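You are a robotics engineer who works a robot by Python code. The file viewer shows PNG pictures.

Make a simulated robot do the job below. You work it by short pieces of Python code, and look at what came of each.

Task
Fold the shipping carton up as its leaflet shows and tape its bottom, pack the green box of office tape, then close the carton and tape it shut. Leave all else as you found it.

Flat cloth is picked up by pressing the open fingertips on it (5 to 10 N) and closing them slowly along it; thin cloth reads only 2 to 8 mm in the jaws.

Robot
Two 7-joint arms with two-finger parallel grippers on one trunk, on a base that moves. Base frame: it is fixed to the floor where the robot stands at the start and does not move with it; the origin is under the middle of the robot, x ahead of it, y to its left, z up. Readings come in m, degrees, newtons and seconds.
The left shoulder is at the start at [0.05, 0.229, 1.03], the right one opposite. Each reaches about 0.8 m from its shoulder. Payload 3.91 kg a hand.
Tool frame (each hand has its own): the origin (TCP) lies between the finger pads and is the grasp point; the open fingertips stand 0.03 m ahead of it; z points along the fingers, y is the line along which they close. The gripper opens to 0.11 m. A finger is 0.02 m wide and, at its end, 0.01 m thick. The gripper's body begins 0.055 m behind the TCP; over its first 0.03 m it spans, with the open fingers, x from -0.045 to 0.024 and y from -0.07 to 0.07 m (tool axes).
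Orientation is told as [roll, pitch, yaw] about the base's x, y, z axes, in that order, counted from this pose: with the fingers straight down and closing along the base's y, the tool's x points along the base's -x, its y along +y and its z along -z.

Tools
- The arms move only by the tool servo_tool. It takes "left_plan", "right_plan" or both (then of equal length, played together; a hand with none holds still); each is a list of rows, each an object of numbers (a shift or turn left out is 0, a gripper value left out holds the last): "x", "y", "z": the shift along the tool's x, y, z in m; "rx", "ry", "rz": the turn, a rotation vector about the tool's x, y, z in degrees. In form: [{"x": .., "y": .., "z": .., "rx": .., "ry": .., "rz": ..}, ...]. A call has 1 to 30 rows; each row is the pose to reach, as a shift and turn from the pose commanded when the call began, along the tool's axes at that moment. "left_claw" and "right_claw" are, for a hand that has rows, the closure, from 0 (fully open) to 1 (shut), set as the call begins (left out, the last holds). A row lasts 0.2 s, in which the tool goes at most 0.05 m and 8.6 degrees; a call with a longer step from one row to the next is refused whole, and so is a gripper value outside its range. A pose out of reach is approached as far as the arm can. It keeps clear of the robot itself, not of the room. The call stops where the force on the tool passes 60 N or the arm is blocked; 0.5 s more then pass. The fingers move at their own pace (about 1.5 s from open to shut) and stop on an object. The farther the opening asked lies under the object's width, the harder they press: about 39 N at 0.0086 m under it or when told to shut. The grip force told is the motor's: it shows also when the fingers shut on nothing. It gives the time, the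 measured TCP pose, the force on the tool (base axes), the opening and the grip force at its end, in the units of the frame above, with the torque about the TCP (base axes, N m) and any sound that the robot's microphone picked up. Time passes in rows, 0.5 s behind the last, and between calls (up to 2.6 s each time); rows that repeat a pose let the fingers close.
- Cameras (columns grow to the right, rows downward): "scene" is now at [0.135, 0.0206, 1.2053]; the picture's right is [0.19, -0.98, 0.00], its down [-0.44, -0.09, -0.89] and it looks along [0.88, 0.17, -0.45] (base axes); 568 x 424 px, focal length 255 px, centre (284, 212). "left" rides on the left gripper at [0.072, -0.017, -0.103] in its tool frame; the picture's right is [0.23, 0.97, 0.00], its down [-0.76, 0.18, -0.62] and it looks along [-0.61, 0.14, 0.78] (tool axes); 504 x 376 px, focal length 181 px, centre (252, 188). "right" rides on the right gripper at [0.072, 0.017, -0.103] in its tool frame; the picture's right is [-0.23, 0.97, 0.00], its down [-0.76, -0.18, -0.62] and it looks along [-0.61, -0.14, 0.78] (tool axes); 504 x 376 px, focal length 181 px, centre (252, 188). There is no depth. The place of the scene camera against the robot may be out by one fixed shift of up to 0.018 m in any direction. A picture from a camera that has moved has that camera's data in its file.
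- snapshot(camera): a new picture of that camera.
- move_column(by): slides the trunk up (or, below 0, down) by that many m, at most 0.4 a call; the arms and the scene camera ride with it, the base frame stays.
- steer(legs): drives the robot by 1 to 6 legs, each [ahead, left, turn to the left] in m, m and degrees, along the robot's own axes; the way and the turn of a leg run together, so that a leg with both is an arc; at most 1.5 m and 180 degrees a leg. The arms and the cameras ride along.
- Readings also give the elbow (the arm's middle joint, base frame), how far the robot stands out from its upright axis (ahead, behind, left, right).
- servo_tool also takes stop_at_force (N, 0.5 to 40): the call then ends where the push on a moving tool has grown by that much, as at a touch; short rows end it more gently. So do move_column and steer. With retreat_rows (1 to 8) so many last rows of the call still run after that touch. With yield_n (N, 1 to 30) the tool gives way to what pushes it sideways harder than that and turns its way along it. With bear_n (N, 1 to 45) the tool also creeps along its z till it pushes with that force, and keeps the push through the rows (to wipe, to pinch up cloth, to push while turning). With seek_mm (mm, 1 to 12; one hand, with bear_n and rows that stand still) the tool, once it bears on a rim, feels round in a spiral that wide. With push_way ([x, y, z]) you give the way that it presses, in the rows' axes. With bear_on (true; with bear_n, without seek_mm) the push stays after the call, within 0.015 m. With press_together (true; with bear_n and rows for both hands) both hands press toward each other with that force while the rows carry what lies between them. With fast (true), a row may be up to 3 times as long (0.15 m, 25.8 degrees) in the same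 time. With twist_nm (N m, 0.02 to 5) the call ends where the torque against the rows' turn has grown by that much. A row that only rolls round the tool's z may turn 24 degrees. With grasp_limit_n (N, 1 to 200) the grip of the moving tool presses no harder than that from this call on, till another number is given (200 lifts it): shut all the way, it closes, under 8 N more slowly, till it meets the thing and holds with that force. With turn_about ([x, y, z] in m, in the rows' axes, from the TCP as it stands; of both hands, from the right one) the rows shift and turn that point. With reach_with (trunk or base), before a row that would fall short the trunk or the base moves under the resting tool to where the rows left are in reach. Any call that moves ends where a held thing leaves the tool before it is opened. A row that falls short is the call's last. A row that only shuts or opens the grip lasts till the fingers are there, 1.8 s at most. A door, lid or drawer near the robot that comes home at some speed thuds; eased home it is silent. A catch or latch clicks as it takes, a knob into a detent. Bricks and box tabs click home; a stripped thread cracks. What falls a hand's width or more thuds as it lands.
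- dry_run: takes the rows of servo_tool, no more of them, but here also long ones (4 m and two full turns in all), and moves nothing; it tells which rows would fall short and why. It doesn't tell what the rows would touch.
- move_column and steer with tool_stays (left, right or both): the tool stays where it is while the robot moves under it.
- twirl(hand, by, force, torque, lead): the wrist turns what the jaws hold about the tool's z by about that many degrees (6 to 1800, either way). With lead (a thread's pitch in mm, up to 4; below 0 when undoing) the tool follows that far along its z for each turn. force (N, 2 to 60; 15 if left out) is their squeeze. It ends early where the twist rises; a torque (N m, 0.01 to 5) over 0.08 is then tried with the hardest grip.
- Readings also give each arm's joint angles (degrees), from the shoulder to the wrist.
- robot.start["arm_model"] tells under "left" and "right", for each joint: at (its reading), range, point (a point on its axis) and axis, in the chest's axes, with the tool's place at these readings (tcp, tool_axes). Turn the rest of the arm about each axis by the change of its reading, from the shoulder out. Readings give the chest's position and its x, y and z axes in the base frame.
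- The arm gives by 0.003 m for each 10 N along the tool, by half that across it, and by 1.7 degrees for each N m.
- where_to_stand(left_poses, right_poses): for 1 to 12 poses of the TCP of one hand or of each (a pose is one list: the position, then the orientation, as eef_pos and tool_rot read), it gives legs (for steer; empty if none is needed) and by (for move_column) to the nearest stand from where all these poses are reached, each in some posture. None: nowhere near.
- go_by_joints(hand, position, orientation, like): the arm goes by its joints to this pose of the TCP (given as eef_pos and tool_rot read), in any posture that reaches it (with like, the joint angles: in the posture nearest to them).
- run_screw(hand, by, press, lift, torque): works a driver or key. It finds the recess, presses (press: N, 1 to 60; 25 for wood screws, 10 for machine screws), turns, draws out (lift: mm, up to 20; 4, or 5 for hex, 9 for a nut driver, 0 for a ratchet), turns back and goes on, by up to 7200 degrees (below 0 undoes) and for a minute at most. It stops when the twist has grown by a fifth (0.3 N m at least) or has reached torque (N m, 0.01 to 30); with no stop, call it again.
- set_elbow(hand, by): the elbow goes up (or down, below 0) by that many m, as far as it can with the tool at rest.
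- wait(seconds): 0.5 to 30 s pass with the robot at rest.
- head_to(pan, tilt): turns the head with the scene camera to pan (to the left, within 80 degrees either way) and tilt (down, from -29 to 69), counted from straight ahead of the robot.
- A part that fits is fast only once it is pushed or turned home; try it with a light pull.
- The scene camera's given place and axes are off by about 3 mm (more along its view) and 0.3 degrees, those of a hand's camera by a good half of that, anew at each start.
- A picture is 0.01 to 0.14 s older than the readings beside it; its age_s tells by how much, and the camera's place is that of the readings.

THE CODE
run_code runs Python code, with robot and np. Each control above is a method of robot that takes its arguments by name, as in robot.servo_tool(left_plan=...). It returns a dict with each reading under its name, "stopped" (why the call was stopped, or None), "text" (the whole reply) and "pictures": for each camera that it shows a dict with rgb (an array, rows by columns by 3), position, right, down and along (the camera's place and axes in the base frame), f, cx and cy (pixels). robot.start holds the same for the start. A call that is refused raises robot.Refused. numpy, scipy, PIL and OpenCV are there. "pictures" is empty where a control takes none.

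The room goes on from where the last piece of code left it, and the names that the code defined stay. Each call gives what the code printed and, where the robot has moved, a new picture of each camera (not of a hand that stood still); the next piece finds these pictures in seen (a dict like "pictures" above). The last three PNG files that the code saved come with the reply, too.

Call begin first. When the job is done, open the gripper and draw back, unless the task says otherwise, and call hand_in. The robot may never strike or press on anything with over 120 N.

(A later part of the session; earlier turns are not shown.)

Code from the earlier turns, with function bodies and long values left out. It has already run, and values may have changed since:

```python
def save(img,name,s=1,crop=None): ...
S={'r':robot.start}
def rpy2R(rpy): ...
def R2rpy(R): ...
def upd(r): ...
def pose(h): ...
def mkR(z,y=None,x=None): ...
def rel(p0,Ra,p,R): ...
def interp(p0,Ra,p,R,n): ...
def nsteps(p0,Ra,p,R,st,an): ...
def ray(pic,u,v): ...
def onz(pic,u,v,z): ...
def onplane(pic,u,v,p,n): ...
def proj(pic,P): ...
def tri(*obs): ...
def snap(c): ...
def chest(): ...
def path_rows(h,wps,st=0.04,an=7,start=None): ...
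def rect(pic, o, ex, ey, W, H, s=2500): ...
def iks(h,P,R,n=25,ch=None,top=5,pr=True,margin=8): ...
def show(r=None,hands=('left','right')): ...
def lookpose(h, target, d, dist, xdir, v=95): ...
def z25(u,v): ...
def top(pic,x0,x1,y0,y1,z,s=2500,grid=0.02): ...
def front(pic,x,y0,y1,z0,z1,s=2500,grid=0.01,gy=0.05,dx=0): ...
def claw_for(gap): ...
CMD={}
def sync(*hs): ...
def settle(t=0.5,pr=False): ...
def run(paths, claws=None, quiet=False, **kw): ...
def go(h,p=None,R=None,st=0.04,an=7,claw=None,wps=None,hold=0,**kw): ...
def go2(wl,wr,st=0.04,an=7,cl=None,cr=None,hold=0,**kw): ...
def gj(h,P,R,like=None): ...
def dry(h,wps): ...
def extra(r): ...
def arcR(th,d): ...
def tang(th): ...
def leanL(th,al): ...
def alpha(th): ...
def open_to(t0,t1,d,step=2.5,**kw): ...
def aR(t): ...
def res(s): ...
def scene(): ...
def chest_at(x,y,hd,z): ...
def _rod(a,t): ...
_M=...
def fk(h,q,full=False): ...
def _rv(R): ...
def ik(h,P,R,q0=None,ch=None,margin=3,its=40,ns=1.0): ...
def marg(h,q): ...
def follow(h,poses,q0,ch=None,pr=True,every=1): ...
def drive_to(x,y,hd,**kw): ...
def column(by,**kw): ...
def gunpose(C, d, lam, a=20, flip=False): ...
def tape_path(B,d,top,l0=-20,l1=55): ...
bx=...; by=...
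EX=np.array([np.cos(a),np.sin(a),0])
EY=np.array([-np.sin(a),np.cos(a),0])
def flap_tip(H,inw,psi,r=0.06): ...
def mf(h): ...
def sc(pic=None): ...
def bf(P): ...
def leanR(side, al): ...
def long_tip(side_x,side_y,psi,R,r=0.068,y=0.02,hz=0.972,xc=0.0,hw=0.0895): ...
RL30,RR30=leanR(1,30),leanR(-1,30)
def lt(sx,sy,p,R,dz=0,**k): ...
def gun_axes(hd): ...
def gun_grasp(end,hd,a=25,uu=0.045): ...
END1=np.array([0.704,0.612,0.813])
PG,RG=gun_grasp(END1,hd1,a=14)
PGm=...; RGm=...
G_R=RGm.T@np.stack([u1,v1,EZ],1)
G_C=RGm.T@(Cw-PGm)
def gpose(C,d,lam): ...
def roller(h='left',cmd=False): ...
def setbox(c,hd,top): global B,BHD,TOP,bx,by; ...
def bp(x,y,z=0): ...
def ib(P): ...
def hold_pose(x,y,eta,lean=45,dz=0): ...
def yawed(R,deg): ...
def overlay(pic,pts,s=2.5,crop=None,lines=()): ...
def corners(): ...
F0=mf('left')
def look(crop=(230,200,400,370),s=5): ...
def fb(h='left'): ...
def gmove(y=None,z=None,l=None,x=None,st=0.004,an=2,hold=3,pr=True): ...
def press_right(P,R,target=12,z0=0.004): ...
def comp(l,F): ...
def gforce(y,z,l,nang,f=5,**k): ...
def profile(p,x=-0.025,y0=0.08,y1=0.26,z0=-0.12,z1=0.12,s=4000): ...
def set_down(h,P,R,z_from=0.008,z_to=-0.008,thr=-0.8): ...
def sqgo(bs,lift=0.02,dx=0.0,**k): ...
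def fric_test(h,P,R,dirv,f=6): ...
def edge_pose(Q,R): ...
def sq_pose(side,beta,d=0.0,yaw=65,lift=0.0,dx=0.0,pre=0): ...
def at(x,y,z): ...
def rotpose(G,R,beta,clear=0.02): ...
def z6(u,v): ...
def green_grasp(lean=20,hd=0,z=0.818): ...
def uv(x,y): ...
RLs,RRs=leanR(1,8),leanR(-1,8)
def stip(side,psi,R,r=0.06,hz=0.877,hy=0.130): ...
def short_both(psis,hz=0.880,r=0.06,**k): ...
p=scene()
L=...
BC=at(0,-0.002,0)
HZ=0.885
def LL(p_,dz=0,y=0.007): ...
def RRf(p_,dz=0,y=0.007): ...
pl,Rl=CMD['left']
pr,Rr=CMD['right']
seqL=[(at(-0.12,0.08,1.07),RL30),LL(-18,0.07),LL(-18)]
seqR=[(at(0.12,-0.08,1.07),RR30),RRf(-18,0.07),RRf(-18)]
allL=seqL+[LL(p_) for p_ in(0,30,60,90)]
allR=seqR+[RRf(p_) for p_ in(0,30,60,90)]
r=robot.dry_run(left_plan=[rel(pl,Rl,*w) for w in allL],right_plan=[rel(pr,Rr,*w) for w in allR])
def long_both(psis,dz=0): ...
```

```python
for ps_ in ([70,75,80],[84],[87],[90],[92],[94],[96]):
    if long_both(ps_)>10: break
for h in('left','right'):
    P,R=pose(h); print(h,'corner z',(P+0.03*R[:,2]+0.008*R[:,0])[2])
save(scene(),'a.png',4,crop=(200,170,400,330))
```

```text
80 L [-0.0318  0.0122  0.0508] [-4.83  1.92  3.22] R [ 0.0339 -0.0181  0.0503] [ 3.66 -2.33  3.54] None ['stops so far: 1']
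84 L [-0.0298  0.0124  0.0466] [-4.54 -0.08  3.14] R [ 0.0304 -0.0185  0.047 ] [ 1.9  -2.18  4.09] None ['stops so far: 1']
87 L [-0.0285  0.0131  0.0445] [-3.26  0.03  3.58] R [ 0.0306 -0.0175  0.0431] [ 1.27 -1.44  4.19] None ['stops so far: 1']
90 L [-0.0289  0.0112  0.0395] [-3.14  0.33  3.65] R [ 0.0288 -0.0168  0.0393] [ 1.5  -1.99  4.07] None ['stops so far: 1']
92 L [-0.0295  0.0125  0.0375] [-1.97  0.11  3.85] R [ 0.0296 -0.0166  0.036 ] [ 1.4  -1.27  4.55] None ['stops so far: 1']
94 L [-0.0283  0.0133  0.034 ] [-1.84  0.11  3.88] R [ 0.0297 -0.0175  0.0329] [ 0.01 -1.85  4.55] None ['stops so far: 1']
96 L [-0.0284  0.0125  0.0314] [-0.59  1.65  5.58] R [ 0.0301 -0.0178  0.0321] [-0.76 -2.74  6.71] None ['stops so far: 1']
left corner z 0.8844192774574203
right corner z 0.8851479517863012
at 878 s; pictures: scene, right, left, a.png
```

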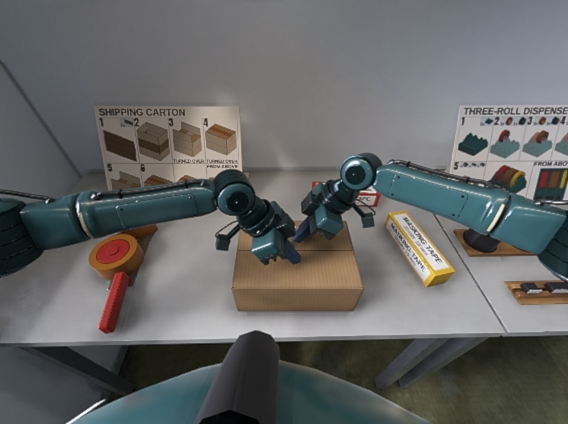

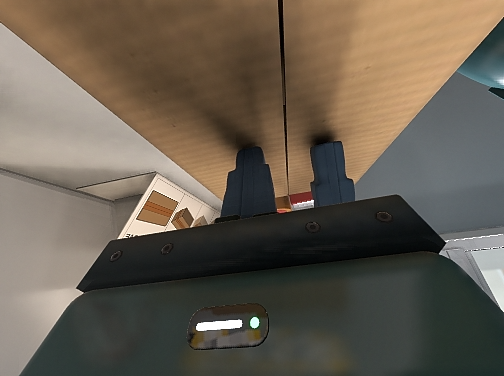

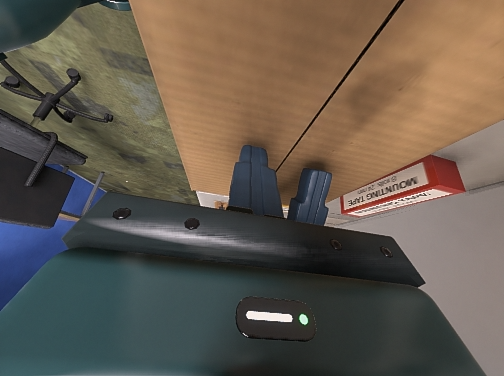

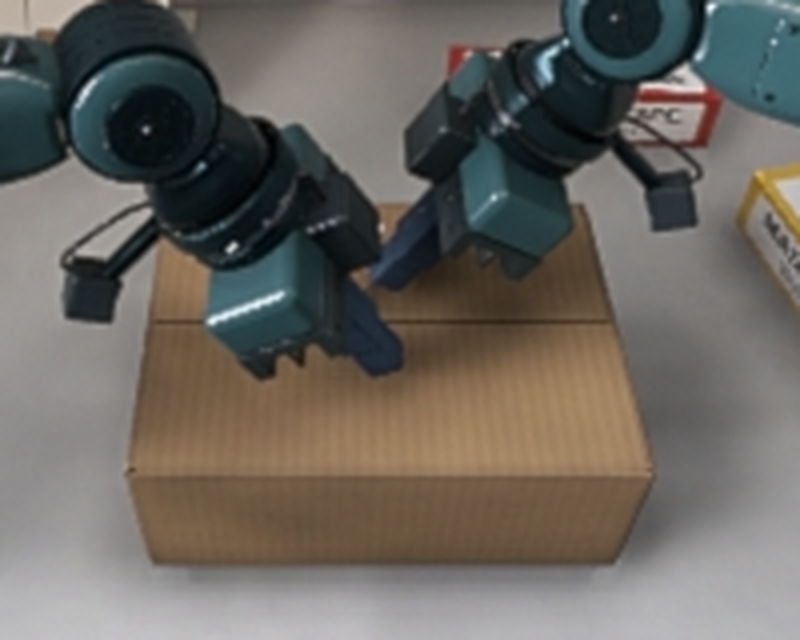

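```python
for ps_ in ([98],[100]):
    if long_both(ps_)>11: break
for h in('left','right'):
    P,R=pose(h); print(h,'corner z',(P+0.03*R[:,2]+0.008*R[:,0])[2])
p=scene()
save(top(p,0.66,0.94,0.03,0.39,0.884,s=2500),'a.png')
pl_=snap('left'); pr_=snap('right')
save(top(pl_,0.66,0.94,0.03,0.39,0.884,s=2000),'b.png')
save(top(pr_,0.66,0.94,0.03,0.39,0.884,s=2000),'c.png')
```

```text
98 L [-0.0284  0.0125  0.0313] [-0.68  2.27  8.29] R [ 0.0301 -0.0179  0.032 ] [-0.32 -1.92  9.9 ] None ['stops so far: 1']
100 L [-0.0285  0.0127  0.0312] [ 1.82  0.28 10.7 ] R [ 0.0302 -0.018   0.0319] [-3.8  -2.5  15.66] None ['stops so far: 1']
left corner z 0.884278250901453
right corner z 0.8850060371341598
at 880 s; pictures: scene, a.png, b.png, c.png
```

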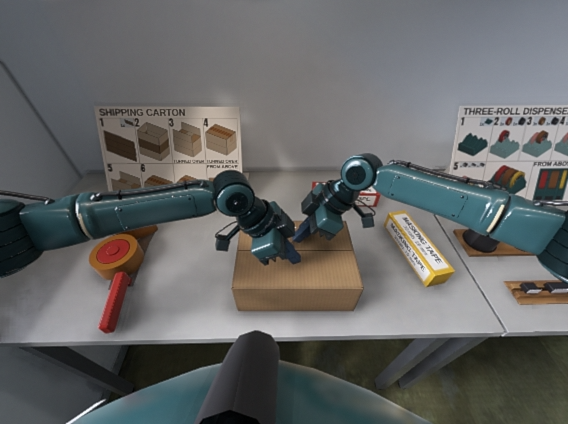

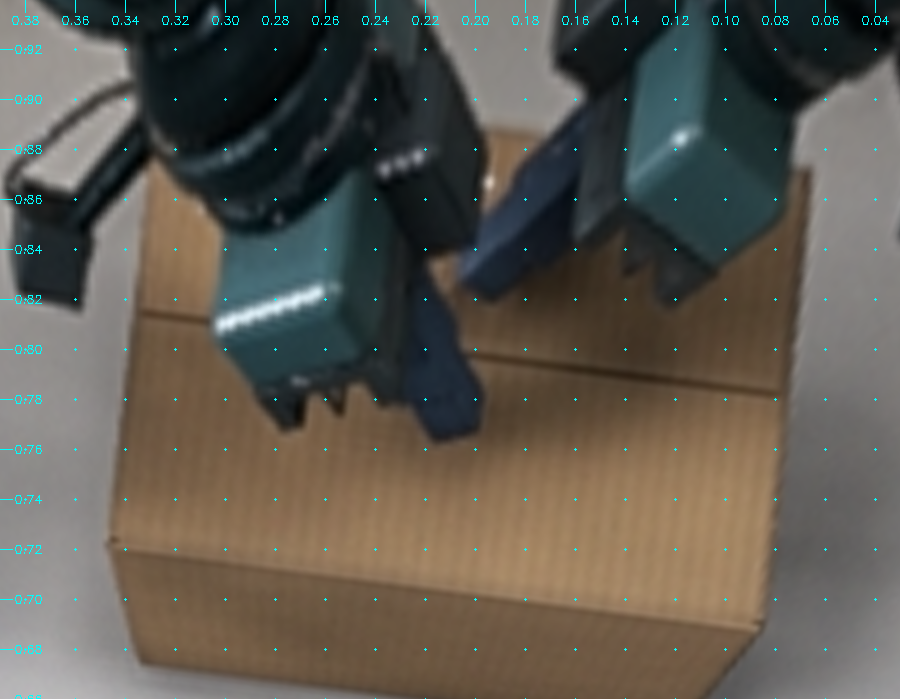

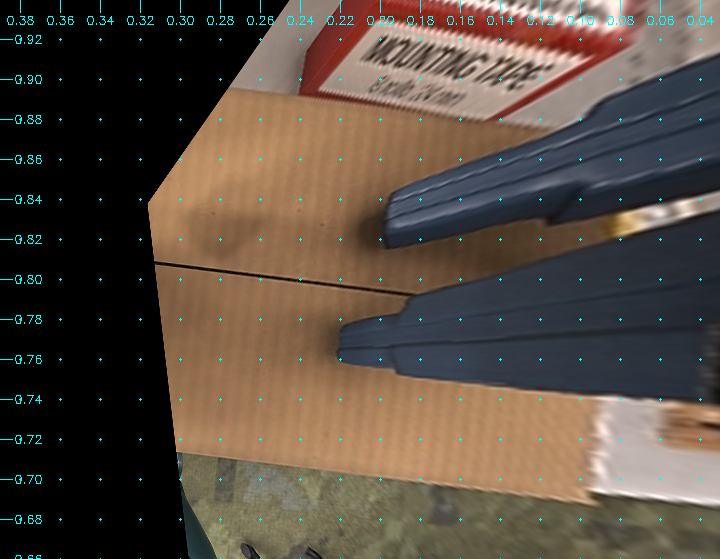

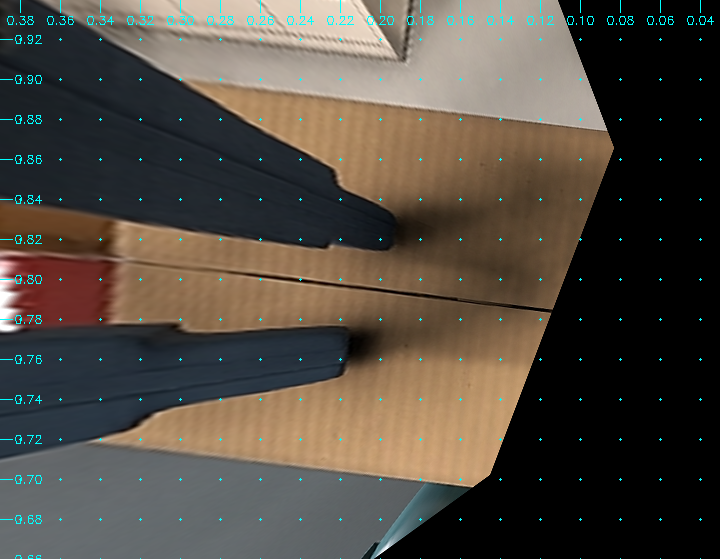

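```python
for ps_ in ([96,92,88,84,80],[75,70,65],[60,55,50]): long_both(ps_)
go2([(at(-0.05,0.08,1.02),RL30),(at(-0.03,0.20,1.10),RL30)],[(at(0.05,-0.08,1.02),RR30),(at(0.0,-0.20,1.10),RR30)],st=0.02,hold=3)
setbox((0.795,0.207),-7.2,0.885)
p=scene()
L=[]
for z,hx,hy in((0.885,0.091,0.132),(0.78,0.091,0.132)):
    c=[at(x,y,z) for x,y in[(-hx,-hy),(hx,-hy),(hx,hy),(-hx,hy)]]; L+=[(c[i],c[(i+1)%4]) for i in range(4)]
save(overlay(p,[],s=4,lines=L,crop=(200,170,400,330)),'a.png')
save(top(p,0.66,1.06,0.48,0.76,0.815,s=2200),'b.png')
print('END1',END1,'PG',PG,R2rpy(RG)); print('PGm',PGm,R2rpy(RGm)); print('G_C',G_C,'\nG_R',G_R,'F0',F0)
```

```text
80 L [-0.0297  0.0133  0.0488] [-0.81 -0.35  0.55] R [ 0.0303 -0.0168  0.0472] [0.5  0.12 1.16] None ['stops so far: 1']
65 L [-0.036   0.0134  0.0653] [-0.1  -0.03  0.13] R [ 0.038  -0.0153  0.0636] [-0.11 -0.29  0.33] None ['stops so far: 1']
50 L [-0.0466  0.0127  0.078 ] [ 0.08 -0.08  0.2 ] R [ 0.0474 -0.0154  0.0795] [0.08 0.32 0.19] None ['stops so far: 1']
t 887.7 stopped: None ['left_mean force: [0.21, -0.18, 0.38]', 'right_mean force: [-0.32, 0.41, 0.18]', 'stops so far: 1']
  left [0.7942, 0.4093, 1.1027] [0.1, -29.9, -97.2] F [-1.0, -0.1, -0.2] T [0.02, 0.02, -0.03] gap 0.0 gf 30.5 q [83, 56, -71, 108, 108, -80, -38] elb [0.6366, 0.7466, 1.1954]
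  right [0.7714, 0.0102, 1.1001] [-0.1, -30.0, 83.2] F [-0.3, 0.4, -0.7] T [-0.03, 0.0, 0.0] gap 0.0001 gf 19.6 q [79, 60, -66, 98, 110, -86, -52] elb [0.4973, -0.2066, 1.1885]
   off cmd left [ 3.2 -1.8  2.7]
END1 [0.704 0.612 0.813] PG [0.749  0.6141 0.813 ] [   0.    76.  -177.3]
PGm [0.7496 0.6135 0.8132] [  -0.4   75.6 -177.8]
G_C [0.0589 0.0286 0.2382] 
G_R [[ 0.2487 -0.0022  0.9686]
 [-0.002  -1.     -0.0017]
 [ 0.9686 -0.0015 -0.2487]] F0 [ 0.01  0.17 -4.  ]
at 888 s; pictures: scene, right, left, a.png, b.png
```

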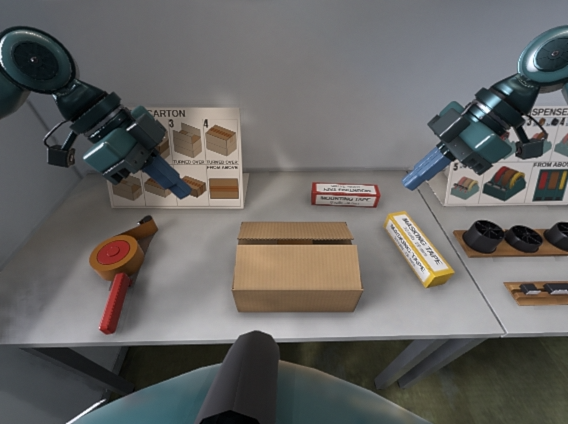

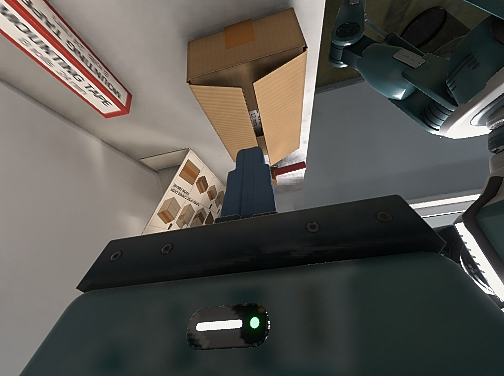

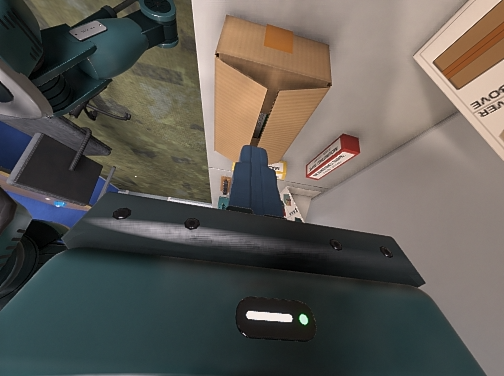

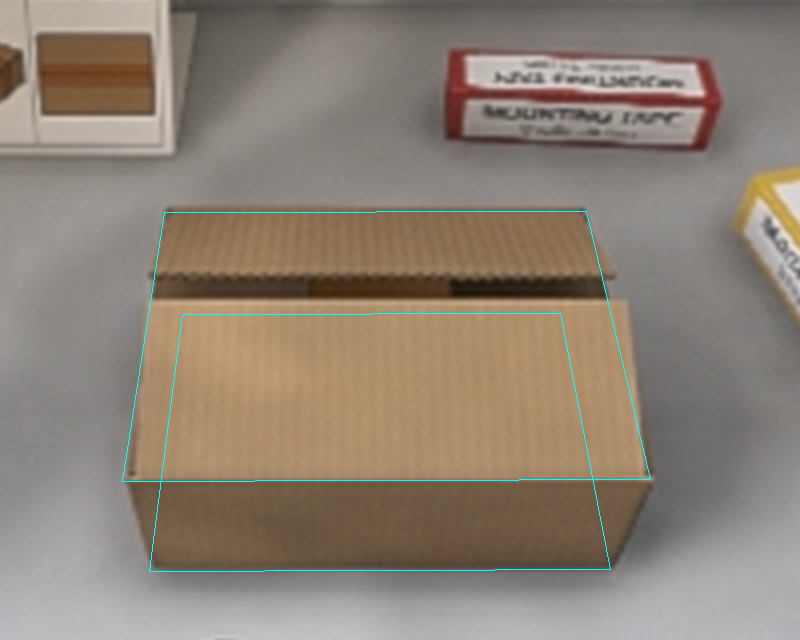

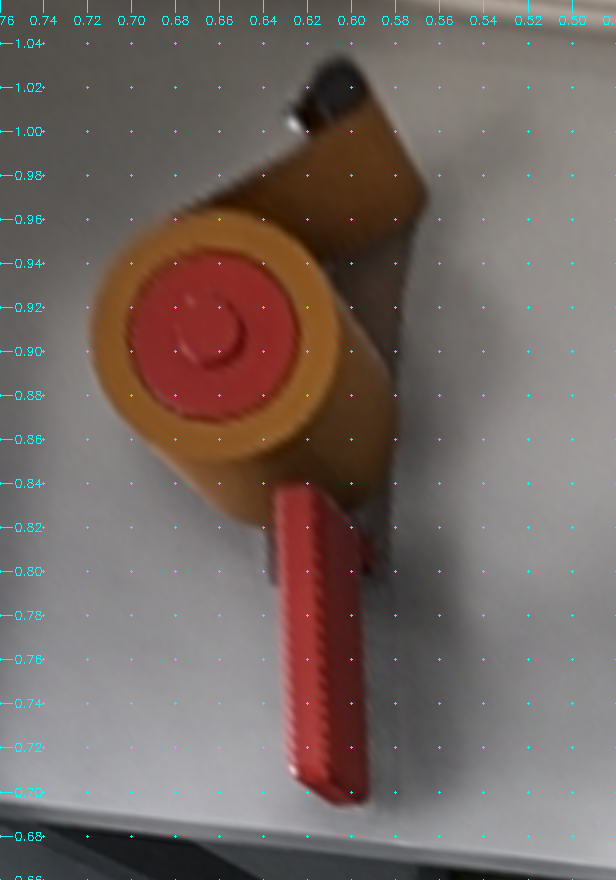

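```python
drive_to(0.31,0.26,-7)
column(1.25-S['r']['chest position'][2])
show()
Ppre=PG-0.07*RG[:,2]
way=[(np.array([0.78,0.52,1.17]),rpy2R([0,0,250])),(np.array([0.76,0.56,1.17]),rpy2R([0,5,190])),(np.array([0.74,0.60,1.08]),rpy2R([0,40,182])),(Ppre+[0,0,0.08],RG),(Ppre,RG),(PG,RG)]
o=follow('left',path_rows('left',way,0.04,12,CMD['left']),S['r']['left_joint angles'],every=2)
dry('left',way)
```

```text
base [0.3075, 0.2633, -6.7] [0.3079, 0.2604, 1.2145] None ['stops so far: 1']
chest [0.3089, 0.2617, 1.248] None ['stops so far: 1']
t 891.2 stopped: None ['left_mean force: [0.0, -0.07, -0.01]', 'right_mean force: [-0.06, -0.05, 0.12]', 'stops so far: 1']
  left [0.7624, 0.3745, 1.1383] [0.0, -29.9, -96.4] F [-0.3, 0.9, -1.4] T [0.0, 0.03, -0.02] gap 0.0 gf 30.3 q [83, 56, -71, 108, 109, -80, -38] elb [0.6023, 0.707, 1.2324]
  right [0.7447, -0.0261, 1.1351] [-0.1, -30.0, 83.9] F [0.1, -0.3, -0.2] T [0.02, 0.0, 0.0] gap 0.0001 gf 19.5 q [79, 60, -66, 98, 110, -86, -52] elb [0.4723, -0.2491, 1.2242]
   [ 85  57 -70 106 107 -89 -42] m25 e0 a0 elb [0.6  0.71 1.24] wr [0.78 0.48 1.32]
   [  92   60  -74  103  101 -102  -54] m12 e0 a0 elb [0.59 0.72 1.26] wr [0.78 0.51 1.35]
   [  97   63  -78  104   97 -106  -71] m8 e0 a0 elb [0.57 0.73 1.27] wr [0.77 0.52 1.36]
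   [  98   66  -79  107   96 -106  -92] m9 e0 a0 elb [0.56 0.74 1.27] wr [0.76 0.54 1.36]
   [  97   69  -78  109   95 -105 -113] m9 e0 a0 elb [0.54 0.75 1.27] wr [0.75 0.55 1.36]
   [  91   80  -76  121   85  -93 -126] m22 e0 a0 elb [0.49 0.77 1.25] wr [0.7  0.57 1.32]
   [  71   99  -78  137   53  -59 -121] m6 e0 a0 elb [0.39 0.79 1.26] wr [0.62 0.6  1.23]
   [ 53 101 -91 140  -2 -46 -83] m3 e0 a0 elb [0.39 0.79 1.27] wr [0.56 0.6  1.12]
   [ 33  90 -96 130 -49 -62 -51] m13 e0 a0 elb [0.43 0.79 1.23] wr [0.52 0.6  1.01]
   [ 14  76 -88 113 -64 -72 -42] m30 e0 a0 elb [0.44 0.77 1.16] wr [0.5  0.6  0.92]
   [  8  67 -77  99 -66 -64 -40] m44 e0 a0 elb [0.44 0.76 1.11] wr [0.53 0.6  0.87]
   [  9  64 -72  94 -65 -58 -40] m50 e0 a0 elb [0.45 0.75 1.1 ] wr [0.56 0.61 0.86]
every row is in reach
at 891 s; pictures: scene, right, left
```

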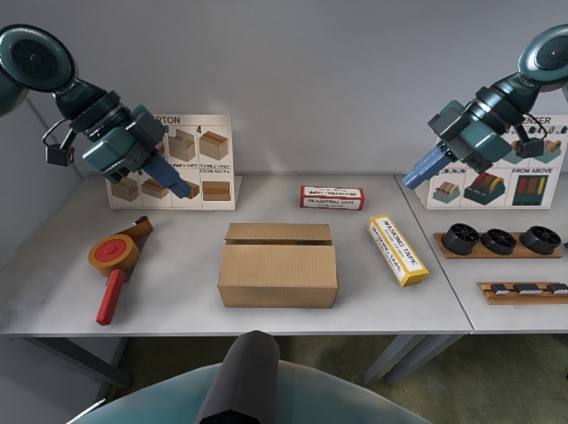

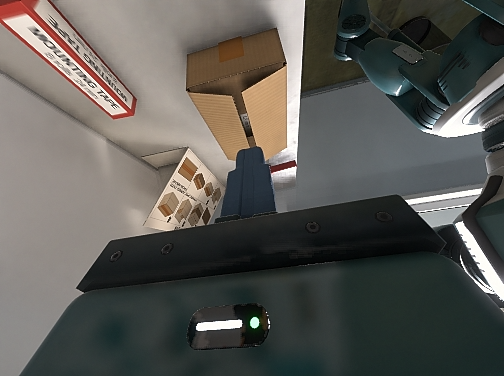

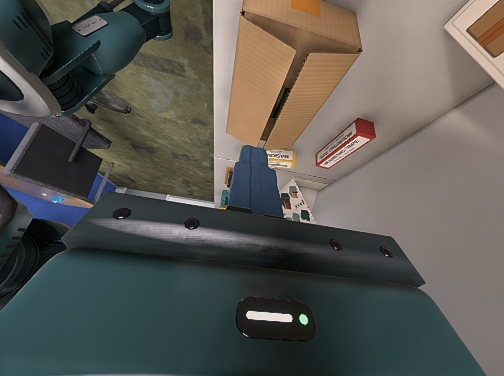

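```python
go('left',wps=way[:3],st=0.03,an=6,claw=claw_for(0.06))
go('left',wps=[(np.array([0.71,0.607,0.98]),rpy2R([0,65,182.5])),(Ppre+[0,0,0.06],RG)],st=0.02,an=4,hold=2)
go('left',Ppre,RG,st=0.01,hold=4)
pl_=snap('left')
u,v=gun_axes(2.7)
L=[(END1+s*0.009*v+[0,0,0.016],END1+s*0.009*v+0.12*u+[0,0,0.016]) for s in(-1,1)]+[(END1-0.009*v+[0,0,0.016],END1+0.009*v+[0,0,0.016])]
save(overlay(pl_,[],s=3,lines=L,crop=(120,0,400,240)),'a.png')
```

```text
t 896.1 stopped: None ['stops so far: 1']
  left [0.7404, 0.6004, 1.0796] [-0.3, 40.0, -178.3] F [0.1, -0.2, 0.5] T [-0.02, -0.01, -0.02] gap 0.0595 gf 0.0 q [76, 99, -83, 137, 53, -59, -122] elb [0.3919, 0.7946, 1.2573]
t 899.1 stopped: None ['left_mean force: [-0.22, 0.28, -0.58]', 'right_mean force: [0.05, -0.27, 0.14]', 'stops so far: 1']
  left [0.681, 0.6113, 0.889] [-0.6, 76.1, -178.0] F [0.5, 0.2, 1.3] T [0.04, 0.05, -0.01] gap 0.0595 gf 0.1 q [50, 76, -127, 116, -59, -78, -39] elb [0.4775, 0.7716, 1.1819]
t 901.4 stopped: None ['left_mean force: [-0.16, 0.07, 0.18]', 'right_mean force: [0.05, 0.06, 0.07]', 'stops so far: 1']
  left [0.6811, 0.6122, 0.8287] [-0.7, 76.0, -178.1] F [-0.4, -0.3, -0.5] T [0.02, -0.03, -0.01] gap 0.0595 gf 0.0 q [40, 67, -122, 104, -59, -81, -33] elb [0.4966, 0.7502, 1.1406]
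   off cmd left [-0.   1.3 -1.2]
at 901 s; pictures: scene, left, a.png
```

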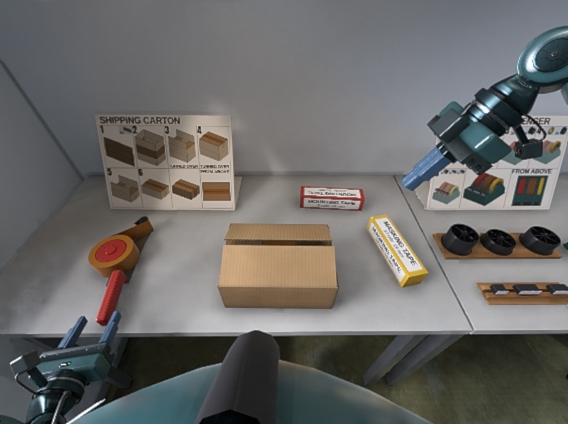

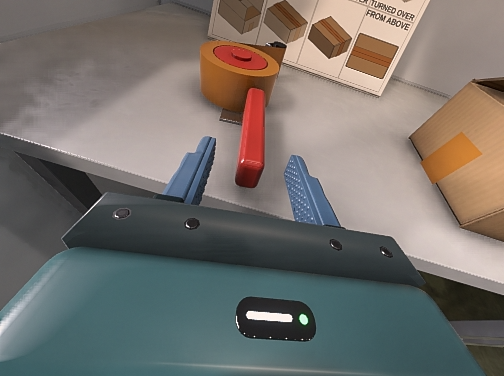

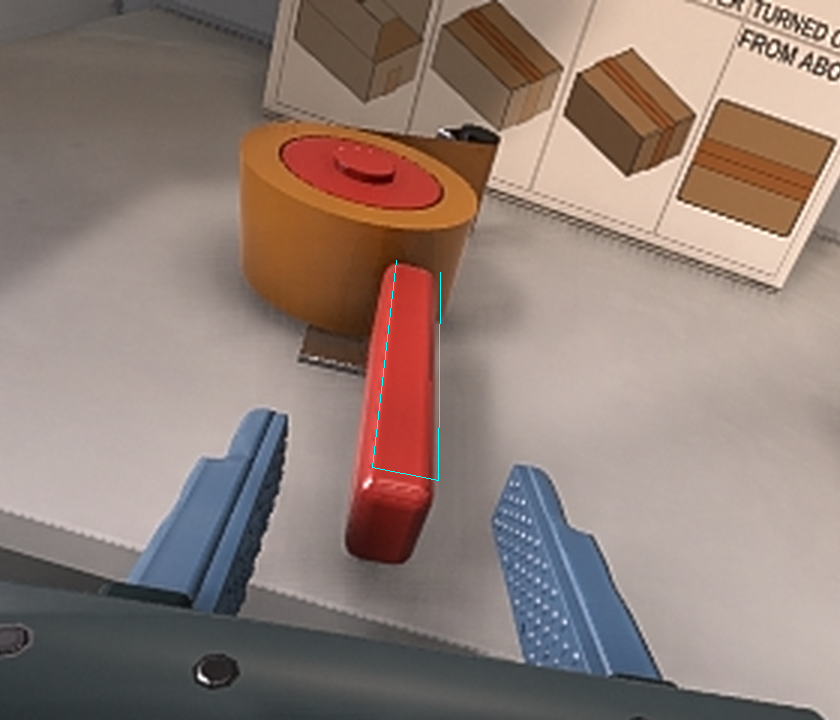

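```python
PG2=PG+0.001*v-0.001*u
go('left',PG2,RG,st=0.008,hold=3)
if np.linalg.norm(mf('left'))<3:
    go('left',claw=1,hold=8,grasp_limit_n=200)
    PGm2,RGm2=pose('left'); print(PGm2,R2rpy(RGm2))
    save(snap('left'),'a.png',3,crop=(120,0,400,240))
```

```text
t 903.9 stopped: None ['left_mean force: [0.42, 0.17, -0.08]', 'right_mean force: [-0.03, -0.39, -0.24]', 'stops so far: 1']
  left [0.7472, 0.615, 0.812] [-0.7, 76.1, -178.1] F [0.6, 0.6, -0.8] T [0.04, 0.0, 0.01] gap 0.0595 gf 0.2 q [43, 62, -118, 93, -55, -72, -31] elb [0.5213, 0.7342, 1.1271]
t 906.5 stopped: None ['left_mean force: [-0.14, 0.06, 0.04]', 'right_mean force: [-0.1, 0.09, 0.07]', 'stops so far: 1']
  left [0.747, 0.6149, 0.8119] [-0.5, 76.0, -177.9] F [0.6, 0.8, -0.1] T [-0.06, 0.0, 0.03] gap 0.0219 gf 39.3 q [43, 62, -118, 93, -55, -72, -31] elb [0.5213, 0.7342, 1.1271]
[0.747  0.6149 0.8119] [  -0.5   76.  -177.9]
at 907 s; pictures: scene, left, a.png
```

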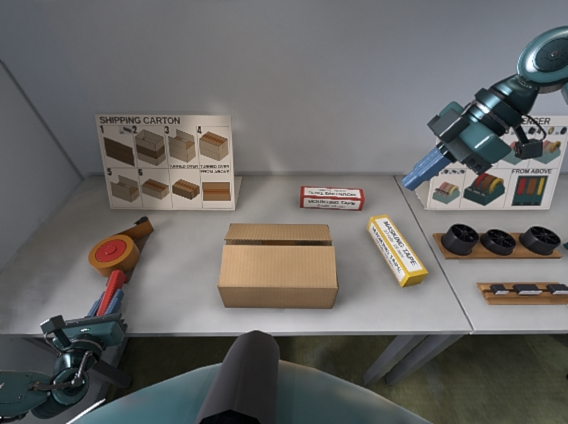

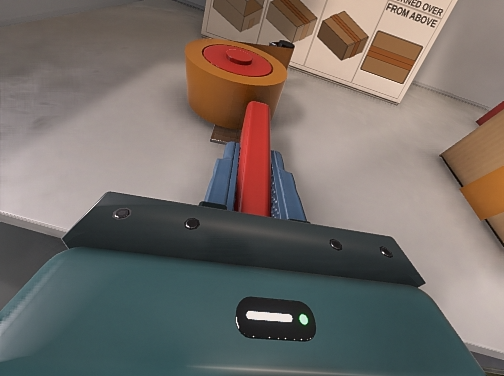

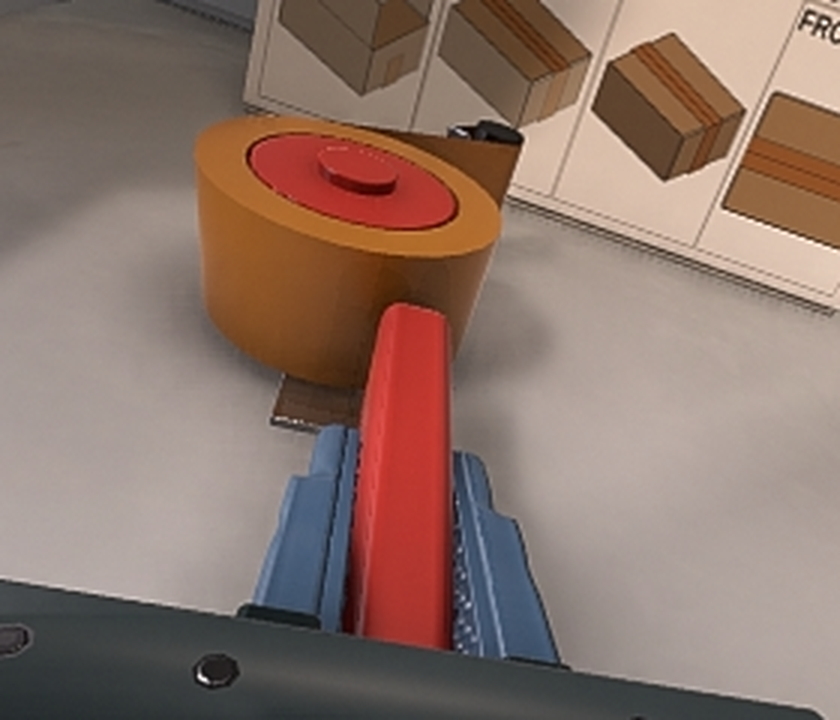

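```python
G_C_old,G_R_old=G_C.copy(),G_R.copy()
Cw=PGm+RGm@G_C_old; Uw=RGm@G_R_old
G_C=RGm2.T@(Cw-PGm2); G_C[1]=G_C_old[1]
G_R=RGm2.T@Uw; print(G_C,G_R)
ref_grasp=snap('left')
go('left',PG2+[0,0,0.02],RG,st=0.004,hold=2)
go('left',PG2+[0,0,0.12],RG,st=0.015,hold=4)
now=snap('left')
save(np.hstack([ref_grasp['rgb'][20:220,160:340],now['rgb'][20:220,160:340]]),'a.png',3)
```

```text
[0.0592 0.0286 0.2407] [[ 0.2419 -0.0025  0.9703]
 [-0.002  -1.     -0.0021]
 [ 0.9703 -0.0014 -0.2419]]
t 908.2 stopped: None ['left_mean force: [-0.19, -0.03, -3.75]', 'right_mean force: [-0.15, -0.12, -0.1]', 'stops so far: 1']
  left [0.7477, 0.6143, 0.8327] [-0.2, 75.6, -177.6] F [-0.7, 0.0, -4.3] T [-0.15, 0.56, 0.0] gap 0.0219 gf 38.9 q [45, 65, -117, 98, -55, -71, -33] elb [0.5114, 0.7456, 1.1413]
t 911.2 stopped: None ['left_mean force: [0.03, -0.04, -4.19]', 'right_mean force: [-0.05, 0.22, 0.06]', 'stops so far: 1']
  left [0.7488, 0.6164, 0.9322] [-0.6, 76.1, -178.1] F [0.4, -0.3, -3.9] T [-0.09, 0.52, 0.0] gap 0.0219 gf 39.9 q [52, 82, -113, 118, -52, -64, -45] elb [0.4675, 0.777, 1.2081]
   off cmd left [ 0.9  1.3 -0.8]
at 911 s; pictures: scene, left, a.png
```

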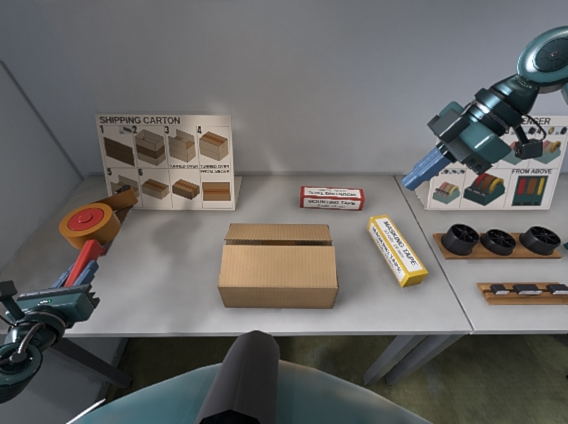

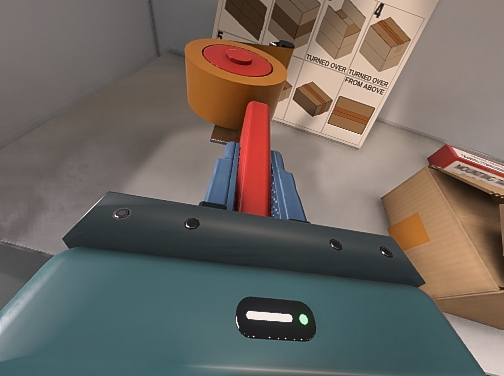

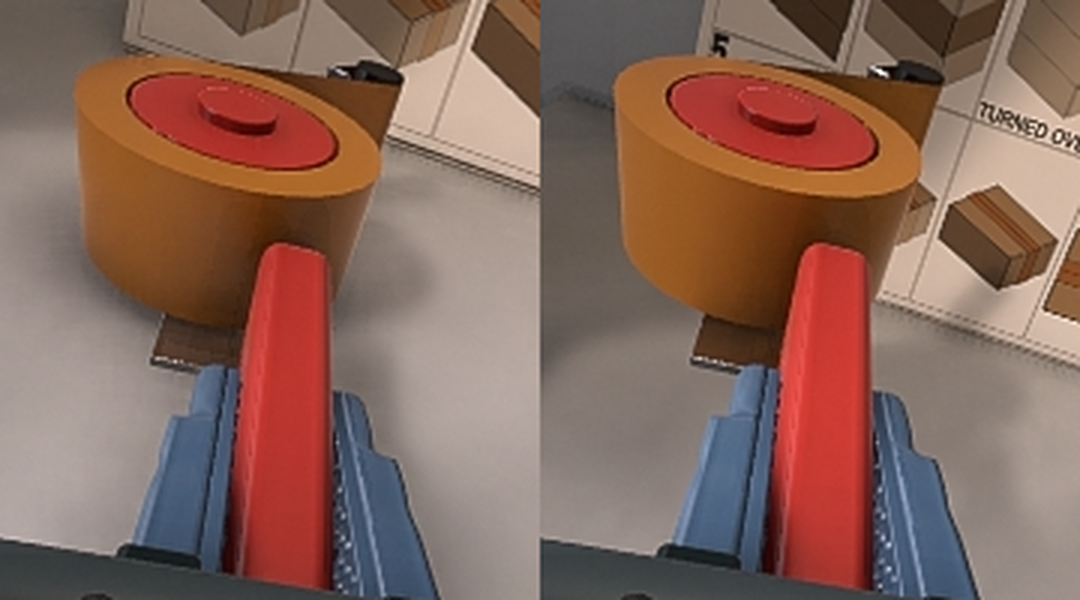

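```python
sw=[(np.array([0.76,0.61,1.02]),rpy2R([0,66,182])),(np.array([0.78,0.60,1.12]),rpy2R([0,40,180])),(np.array([0.78,0.58,1.19]),rpy2R([0,5,190])),(np.array([0.78,0.58,1.19]),rpy2R([0,0,270])),gpose([0.80,0.58,0.95],by,0)]
rows=path_rows('left',sw,0.04,12,CMD['left'])
o=follow('left',rows,S['r']['left_joint angles'],every=2)
print([np.round(P+R@G_C,2).tolist() for P,R in rows[::2]])
dry('left',sw)
```

```text
[ 28  87 -82 124 -44 -57 -54] m19 e0 a0 elb [0.44 0.79 1.22] wr [0.57 0.61 1.02]
   [ 29  96 -69 133 -22 -49 -67] m10 e0 a0 elb [0.42 0.79 1.26] wr [0.59 0.6  1.1 ]
   [  28  101  -42  134   40  -46 -109] m9 e0 a0 elb [0.41 0.79 1.3 ] wr [0.63 0.6  1.21]
   [  34   82  -20  125   70  -83 -134] m19 e0 a0 elb [0.46 0.78 1.22] wr [0.68 0.59 1.3 ]
   [  66   70  -40  111   81 -109 -132] m6 e0 a0 elb [0.53 0.75 1.22] wr [0.74 0.58 1.36]
   [  91   68  -68  103   92 -111 -118] m4 e0 a0 elb [0.55 0.75 1.26] wr [0.77 0.58 1.38]
   [  96   68  -73  102   94 -110  -95] m4 e0 a0 elb [0.55 0.75 1.27] wr [0.77 0.58 1.38]
   [  98   68  -76  100   96 -110  -72] m5 e0 a0 elb [0.55 0.75 1.27] wr [0.78 0.58 1.38]
   [ 100   68  -78   99   97 -110  -50] m5 e0 a0 elb [0.55 0.75 1.28] wr [0.78 0.58 1.38]
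   [ 100   69  -78  101   97 -106  -26] m9 e0 a0 elb [0.55 0.75 1.28] wr [0.77 0.58 1.38]
   [  99   69  -76  103   96 -102   -1] m12 e0 a0 elb [0.54 0.75 1.27] wr [0.76 0.58 1.38]
   [  98   69  -75  106   93 -100   24] m14 e0 a0 elb [0.54 0.75 1.27] wr [0.75 0.56 1.38]
   [  98   69  -75  107   91 -100   38] m15 e0 a0 elb [0.55 0.75 1.27] wr [0.75 0.56 1.38]
[[1.0, 0.6, 0.95], [1.0, 0.59, 0.98], [0.99, 0.58, 0.97], [0.96, 0.57, 0.96], [0.9, 0.57, 0.95], [0.86, 0.58, 0.95], [0.85, 0.61, 0.95], [0.83, 0.63, 0.95], [0.81, 0.64, 0.95], [0.8, 0.63, 0.95], [0.8, 0.61, 0.95], [0.8, 0.59, 0.95]]
every row is in reach
at 911 s; pictures: scene
```

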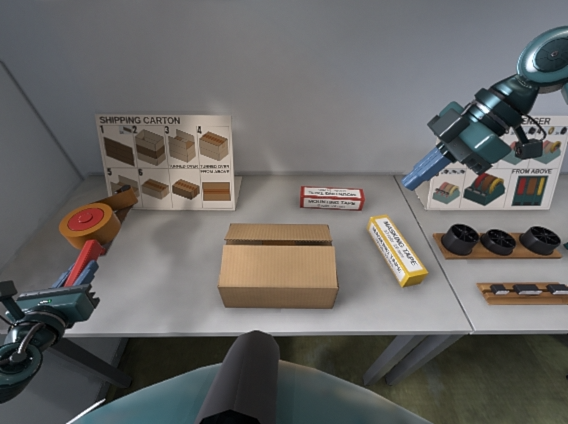

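```python
go('left',wps=sw[:3],st=0.02,an=4)
go('left',wps=sw[3:],st=0.02,an=6,hold=4)
F0=mf('left').copy(); print(F0)
now=snap('left')
save(np.hstack([ref_grasp['rgb'][20:220,160:340],now['rgb'][20:220,160:340]]),'a.png',3)
```

```text
t 916.8 stopped: None ['stops so far: 1']
  left [0.7792, 0.5809, 1.1902] [0.0, 5.1, -170.1] F [-0.4, 0.5, -4.1] T [-0.13, 0.15, -0.01] gap 0.0219 gf 39.1 q [88, 69, -65, 104, 91, -110, -129] elb [0.5494, 0.7497, 1.2591]
t 923.9 stopped: None ['left_mean force: [0.28, -0.17, -3.95]', 'right_mean force: [-0.3, -0.25, -0.03]', 'stops so far: 1']
  left [0.7951, 0.5516, 1.196] [0.0, -14.0, -7.4] F [0.7, 0.4, -4.2] T [0.1, -0.01, -0.01] gap 0.0219 gf 39.2 q [90, 68, -66, 108, 88, -102, 37] elb [0.5456, 0.7491, 1.2626]
   off cmd left [-0.4  0.4 -1.8]
[ 0.28 -0.17 -3.95]
at 924 s; pictures: scene, left, a.png
```

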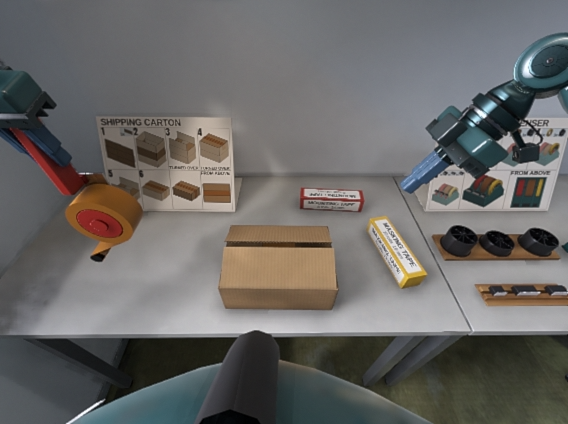

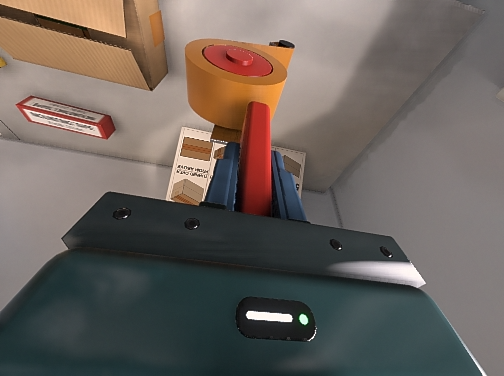

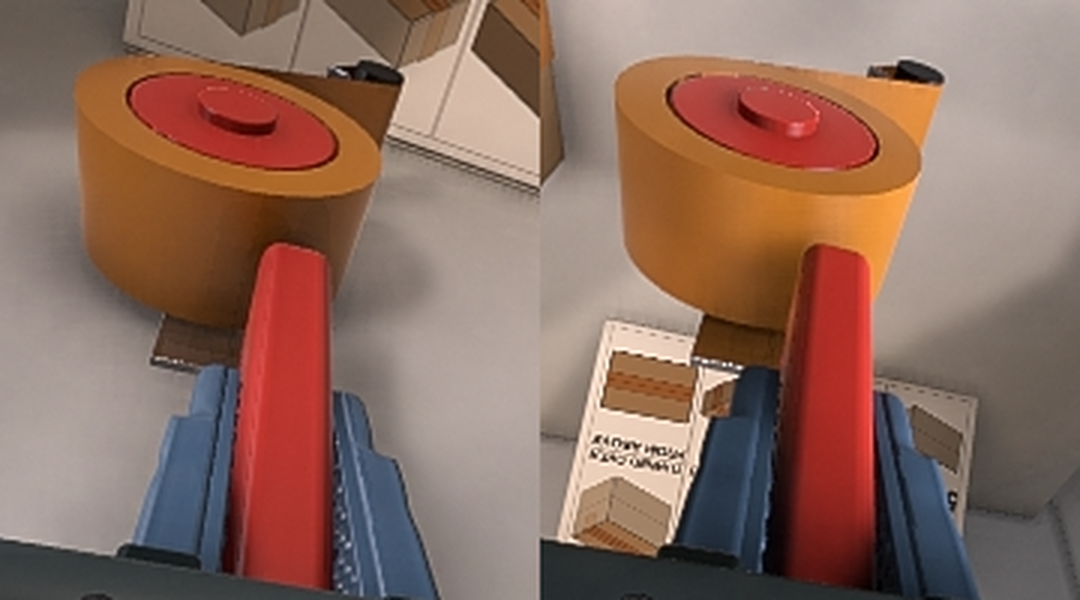

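```python
F0=np.array([0,0,-4.0])
go('left',*gpose([0.80,0.58,0.97],by,0),st=0.01,quiet=True)
tg=B-0.46*bx-0.16*by
drive_to(tg[0],tg[1],BHD)
column(1.195-S['r']['chest position'][2])
show(); print('roller',roller(),ib(roller()))
Ph,Rh=hold_pose(0,0.075,40); Ph2,Rh2=hold_pose(-0.06,0,18)
rng=np.random.default_rng(0); rg=_M['right'][5]; sols=[]
c0,Rc=chest()
for k in range(60):
    q0=rg[:,0]+rng.random(7)*(rg[:,1]-rg[:,0])
    q,e,a=ik('right',Ph,Rh,q0)
    if e<0.001 and a<0.5:
        el=(c0+fk('right',q,True)[2]@Rc.T)[3]
        key=tuple(np.round(q/25).astype(int))
        if key not in [s[0] for s in sols]: sols.append((key,q,el))
for k,q,el in sols: print(np.round(q),'m',round(marg('right',q)),np.round(el,2))
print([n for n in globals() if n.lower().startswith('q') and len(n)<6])
```

```text
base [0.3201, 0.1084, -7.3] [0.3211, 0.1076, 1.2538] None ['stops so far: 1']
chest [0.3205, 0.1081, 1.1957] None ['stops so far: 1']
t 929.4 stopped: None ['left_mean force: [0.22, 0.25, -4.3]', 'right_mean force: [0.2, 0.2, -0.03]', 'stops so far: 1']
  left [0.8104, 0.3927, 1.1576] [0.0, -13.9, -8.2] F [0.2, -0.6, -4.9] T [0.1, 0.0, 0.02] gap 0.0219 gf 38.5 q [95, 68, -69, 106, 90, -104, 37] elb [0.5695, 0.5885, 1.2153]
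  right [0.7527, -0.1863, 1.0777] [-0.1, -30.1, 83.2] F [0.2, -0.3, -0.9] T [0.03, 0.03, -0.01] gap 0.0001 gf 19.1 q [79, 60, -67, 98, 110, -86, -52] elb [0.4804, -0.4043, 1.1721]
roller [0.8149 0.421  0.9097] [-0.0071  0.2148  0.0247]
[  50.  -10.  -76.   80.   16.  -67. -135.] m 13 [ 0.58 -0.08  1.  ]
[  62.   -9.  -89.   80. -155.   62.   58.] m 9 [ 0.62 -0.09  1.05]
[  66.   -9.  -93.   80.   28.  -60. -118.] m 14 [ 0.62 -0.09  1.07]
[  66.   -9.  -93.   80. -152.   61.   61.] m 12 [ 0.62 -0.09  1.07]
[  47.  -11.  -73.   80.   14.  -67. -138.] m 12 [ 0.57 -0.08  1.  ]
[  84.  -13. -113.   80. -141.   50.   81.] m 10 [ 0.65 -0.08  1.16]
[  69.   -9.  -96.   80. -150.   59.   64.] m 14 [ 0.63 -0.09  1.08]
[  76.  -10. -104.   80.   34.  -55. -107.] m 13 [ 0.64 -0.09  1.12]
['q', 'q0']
at 929 s; pictures: scene, right, left
```

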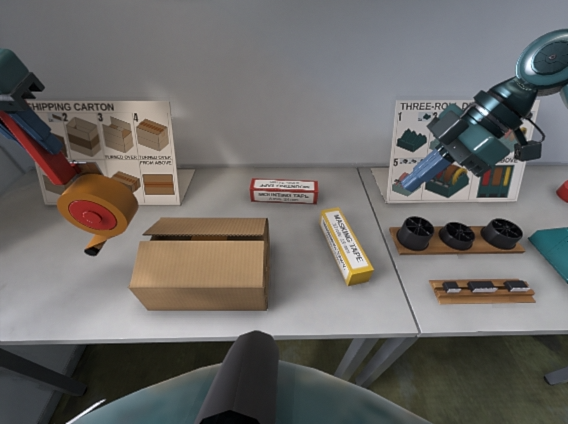

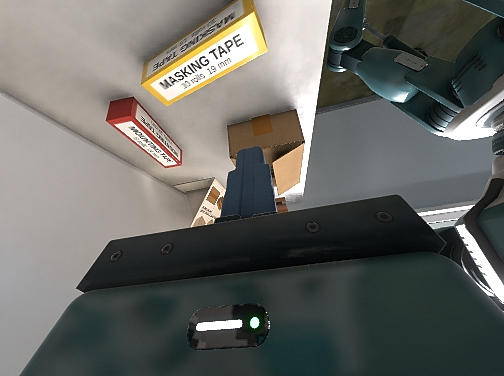

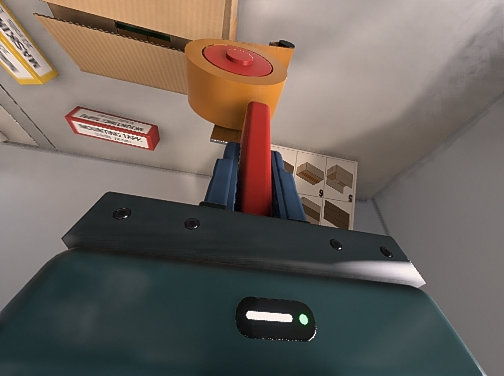

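```python
wr=[(bp(-0.04,-0.28,0.18),rpy2R([0,0,130])),(bp(-0.03,-0.15,0.16),rpy2R([0,25,180])),(Ph+[0,0,0.12]-0.06*by,Rh),(Ph+[0,0,0.07],Rh)]
o=follow('right',path_rows('right',wr+[(Ph,Rh)],0.04,12,CMD['right']),S['r']['right_joint angles'],every=2)
dry('right',wr+[(Ph,Rh)])
print('left')
wl=[gpose(bp(0.115,0.215,0.06),by,0),gpose(bp(0.115,-0.18,0.06),by,-8),gpose(bp(0,-0.18,0.06),by,-8),gpose(bp(0,-0.17,-0.055),by,-8),gpose(bp(0,-0.145,-0.055),by,-8),gpose(bp(0,-0.13,0.014),by,-8),gpose(bp(0,-0.045,0.014),by,0),gpose(bp(0,0.13,0.014),by,58),gpose(bp(0,0.146,-0.055),by,58),gpose(bp(0,0.146,-0.055),by,37)]
o=follow('left',path_rows('left',wl,0.04,12,CMD['left']),S['r']['left_joint angles'],every=2)
dry('left',wl)
```

```text
[ 80  56 -68 100 106 -90 -55] m25 e0 a0 elb [ 0.5  -0.39  1.17] wr [ 0.74 -0.24  1.25]
   [ 86  47 -74 105 100 -95 -60] m20 e0 a0 elb [ 0.54 -0.37  1.19] wr [ 0.74 -0.15  1.26]
   [ 94  37 -83 109  96 -97 -65] m17 e0 a0 elb [ 0.58 -0.33  1.21] wr [ 0.72 -0.07  1.25]
   [ 97  29 -89 111  87 -92 -75] m23 e0 a0 elb [ 0.6  -0.29  1.23] wr [ 0.7  -0.01  1.24]
   [ 99  21 -93 112  78 -86 -85] m28 e0 a0 elb [ 0.62 -0.25  1.24] wr [0.68 0.04 1.23]
   [ 98  13 -96 110  66 -79 -95] m34 e0 a0 elb [ 0.64 -0.21  1.24] wr [0.66 0.08 1.21]
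   [  94    6  -97  104   54  -68 -104] m28 e0 a0 elb [ 0.65 -0.18  1.22] wr [0.66 0.12 1.18]
   [  88   -3  -98   93   45  -61 -109] m19 e0 a0 elb [ 0.65 -0.13  1.18] wr [0.67 0.17 1.14]
   [  79   -9 -100   83   38  -58 -110] m13 e0 a0 elb [ 0.64 -0.09  1.13] wr [0.68 0.2  1.08]
   [  73  -10 -101   80   33  -57 -110] m13 e0 a0 elb [ 0.64 -0.09  1.11] wr [0.68 0.2  1.05]
every row is in reach
left
   [ 100   63  -75   98   90 -102   34] m12 e0 a0 elb [0.59 0.57 1.23] wr [0.8  0.4  1.35]
   [ 103   53  -77   80   87 -102   27] m13 e0 a0 elb [0.63 0.54 1.25] wr [0.86 0.39 1.37]
   [ 104   44  -79   73   86 -101   29] m13 e0 a0 elb [0.65 0.5  1.26] wr [0.88 0.34 1.38]
   [ 105   35  -81   75   87 -101   38] m13 e0 a0 elb [0.67 0.46 1.27] wr [0.87 0.26 1.38]
   [ 107   25  -83   72   87 -101   46] m14 e0 a0 elb [0.69 0.41 1.28] wr [0.86 0.18 1.37]
   [ 107   13  -85   65   87 -101   50] m14 e0 a0 elb [0.7  0.34 1.29] wr [0.85 0.1  1.37]
   [ 108   -2  -85   50   86 -101   50] m13 e0 a0 elb [0.69 0.26 1.29] wr [0.84 0.01 1.37]
   [111 -20 -95  27  94 -97  45] m3 e8 a2 elb [0.65 0.17 1.3 ] wr [ 0.83 -0.06  1.37]
   [ 112   -9  -87   58   93 -103   65] m12 e0 a0 elb [0.67 0.22 1.31] wr [ 0.75 -0.06  1.37]
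   [ 110   -5  -89   74   94 -100   77] m15 e0 a0 elb [0.68 0.25 1.3 ] wr [ 0.72 -0.05  1.33]
   [103  -3 -94  80  88 -94  81] m20 e0 a0 elb [0.69 0.26 1.26] wr [ 0.72 -0.04  1.25]
   [106   3 -92  85  91 -96  80] m18 e0 a0 elb [0.7  0.29 1.28] wr [ 0.72 -0.01  1.29]
   [110  13 -90  92  94 -97  78] m18 e0 a0 elb [0.69 0.34 1.3 ] wr [0.73 0.04 1.33]
   [109  30 -88 103  95 -94  73] m21 e0 a0 elb [0.68 0.43 1.29] wr [0.74 0.14 1.33]
   [101  48 -82 110  95 -87  65] m27 e0 a0 elb [0.64 0.52 1.24] wr [0.75 0.24 1.31]
   [ 91  64 -75 111 100 -80  51] m32 e0 a0 elb [0.59 0.58 1.2 ] wr [0.77 0.35 1.29]
   [ 79  75 -67 105 110 -75  33] m38 e0 a0 elb [0.53 0.61 1.19] wr [0.78 0.45 1.25]
   [ 68  81 -61  93 125 -75  13] m39 e0 a0 elb [0.5  0.62 1.18] wr [0.79 0.55 1.22]
   [ 57  80 -54  73 137 -84  -3] m27 e0 a0 elb [0.5  0.62 1.17] wr [0.8  0.64 1.18]
   [ 47  72 -43  56 136 -93 -13] m21 e0 a0 elb [0.52 0.61 1.13] wr [0.81 0.7  1.12]
   [ 39  73 -34  65 128 -88 -10] m27 e0 a0 elb [0.51 0.61 1.13] wr [0.81 0.67 1.12]
   [ 41  78 -32  85 115 -82   7] m32 e0 a0 elb [0.5  0.62 1.15] wr [0.8  0.59 1.19]
every row is in reach
at 929 s; pictures: scene
```

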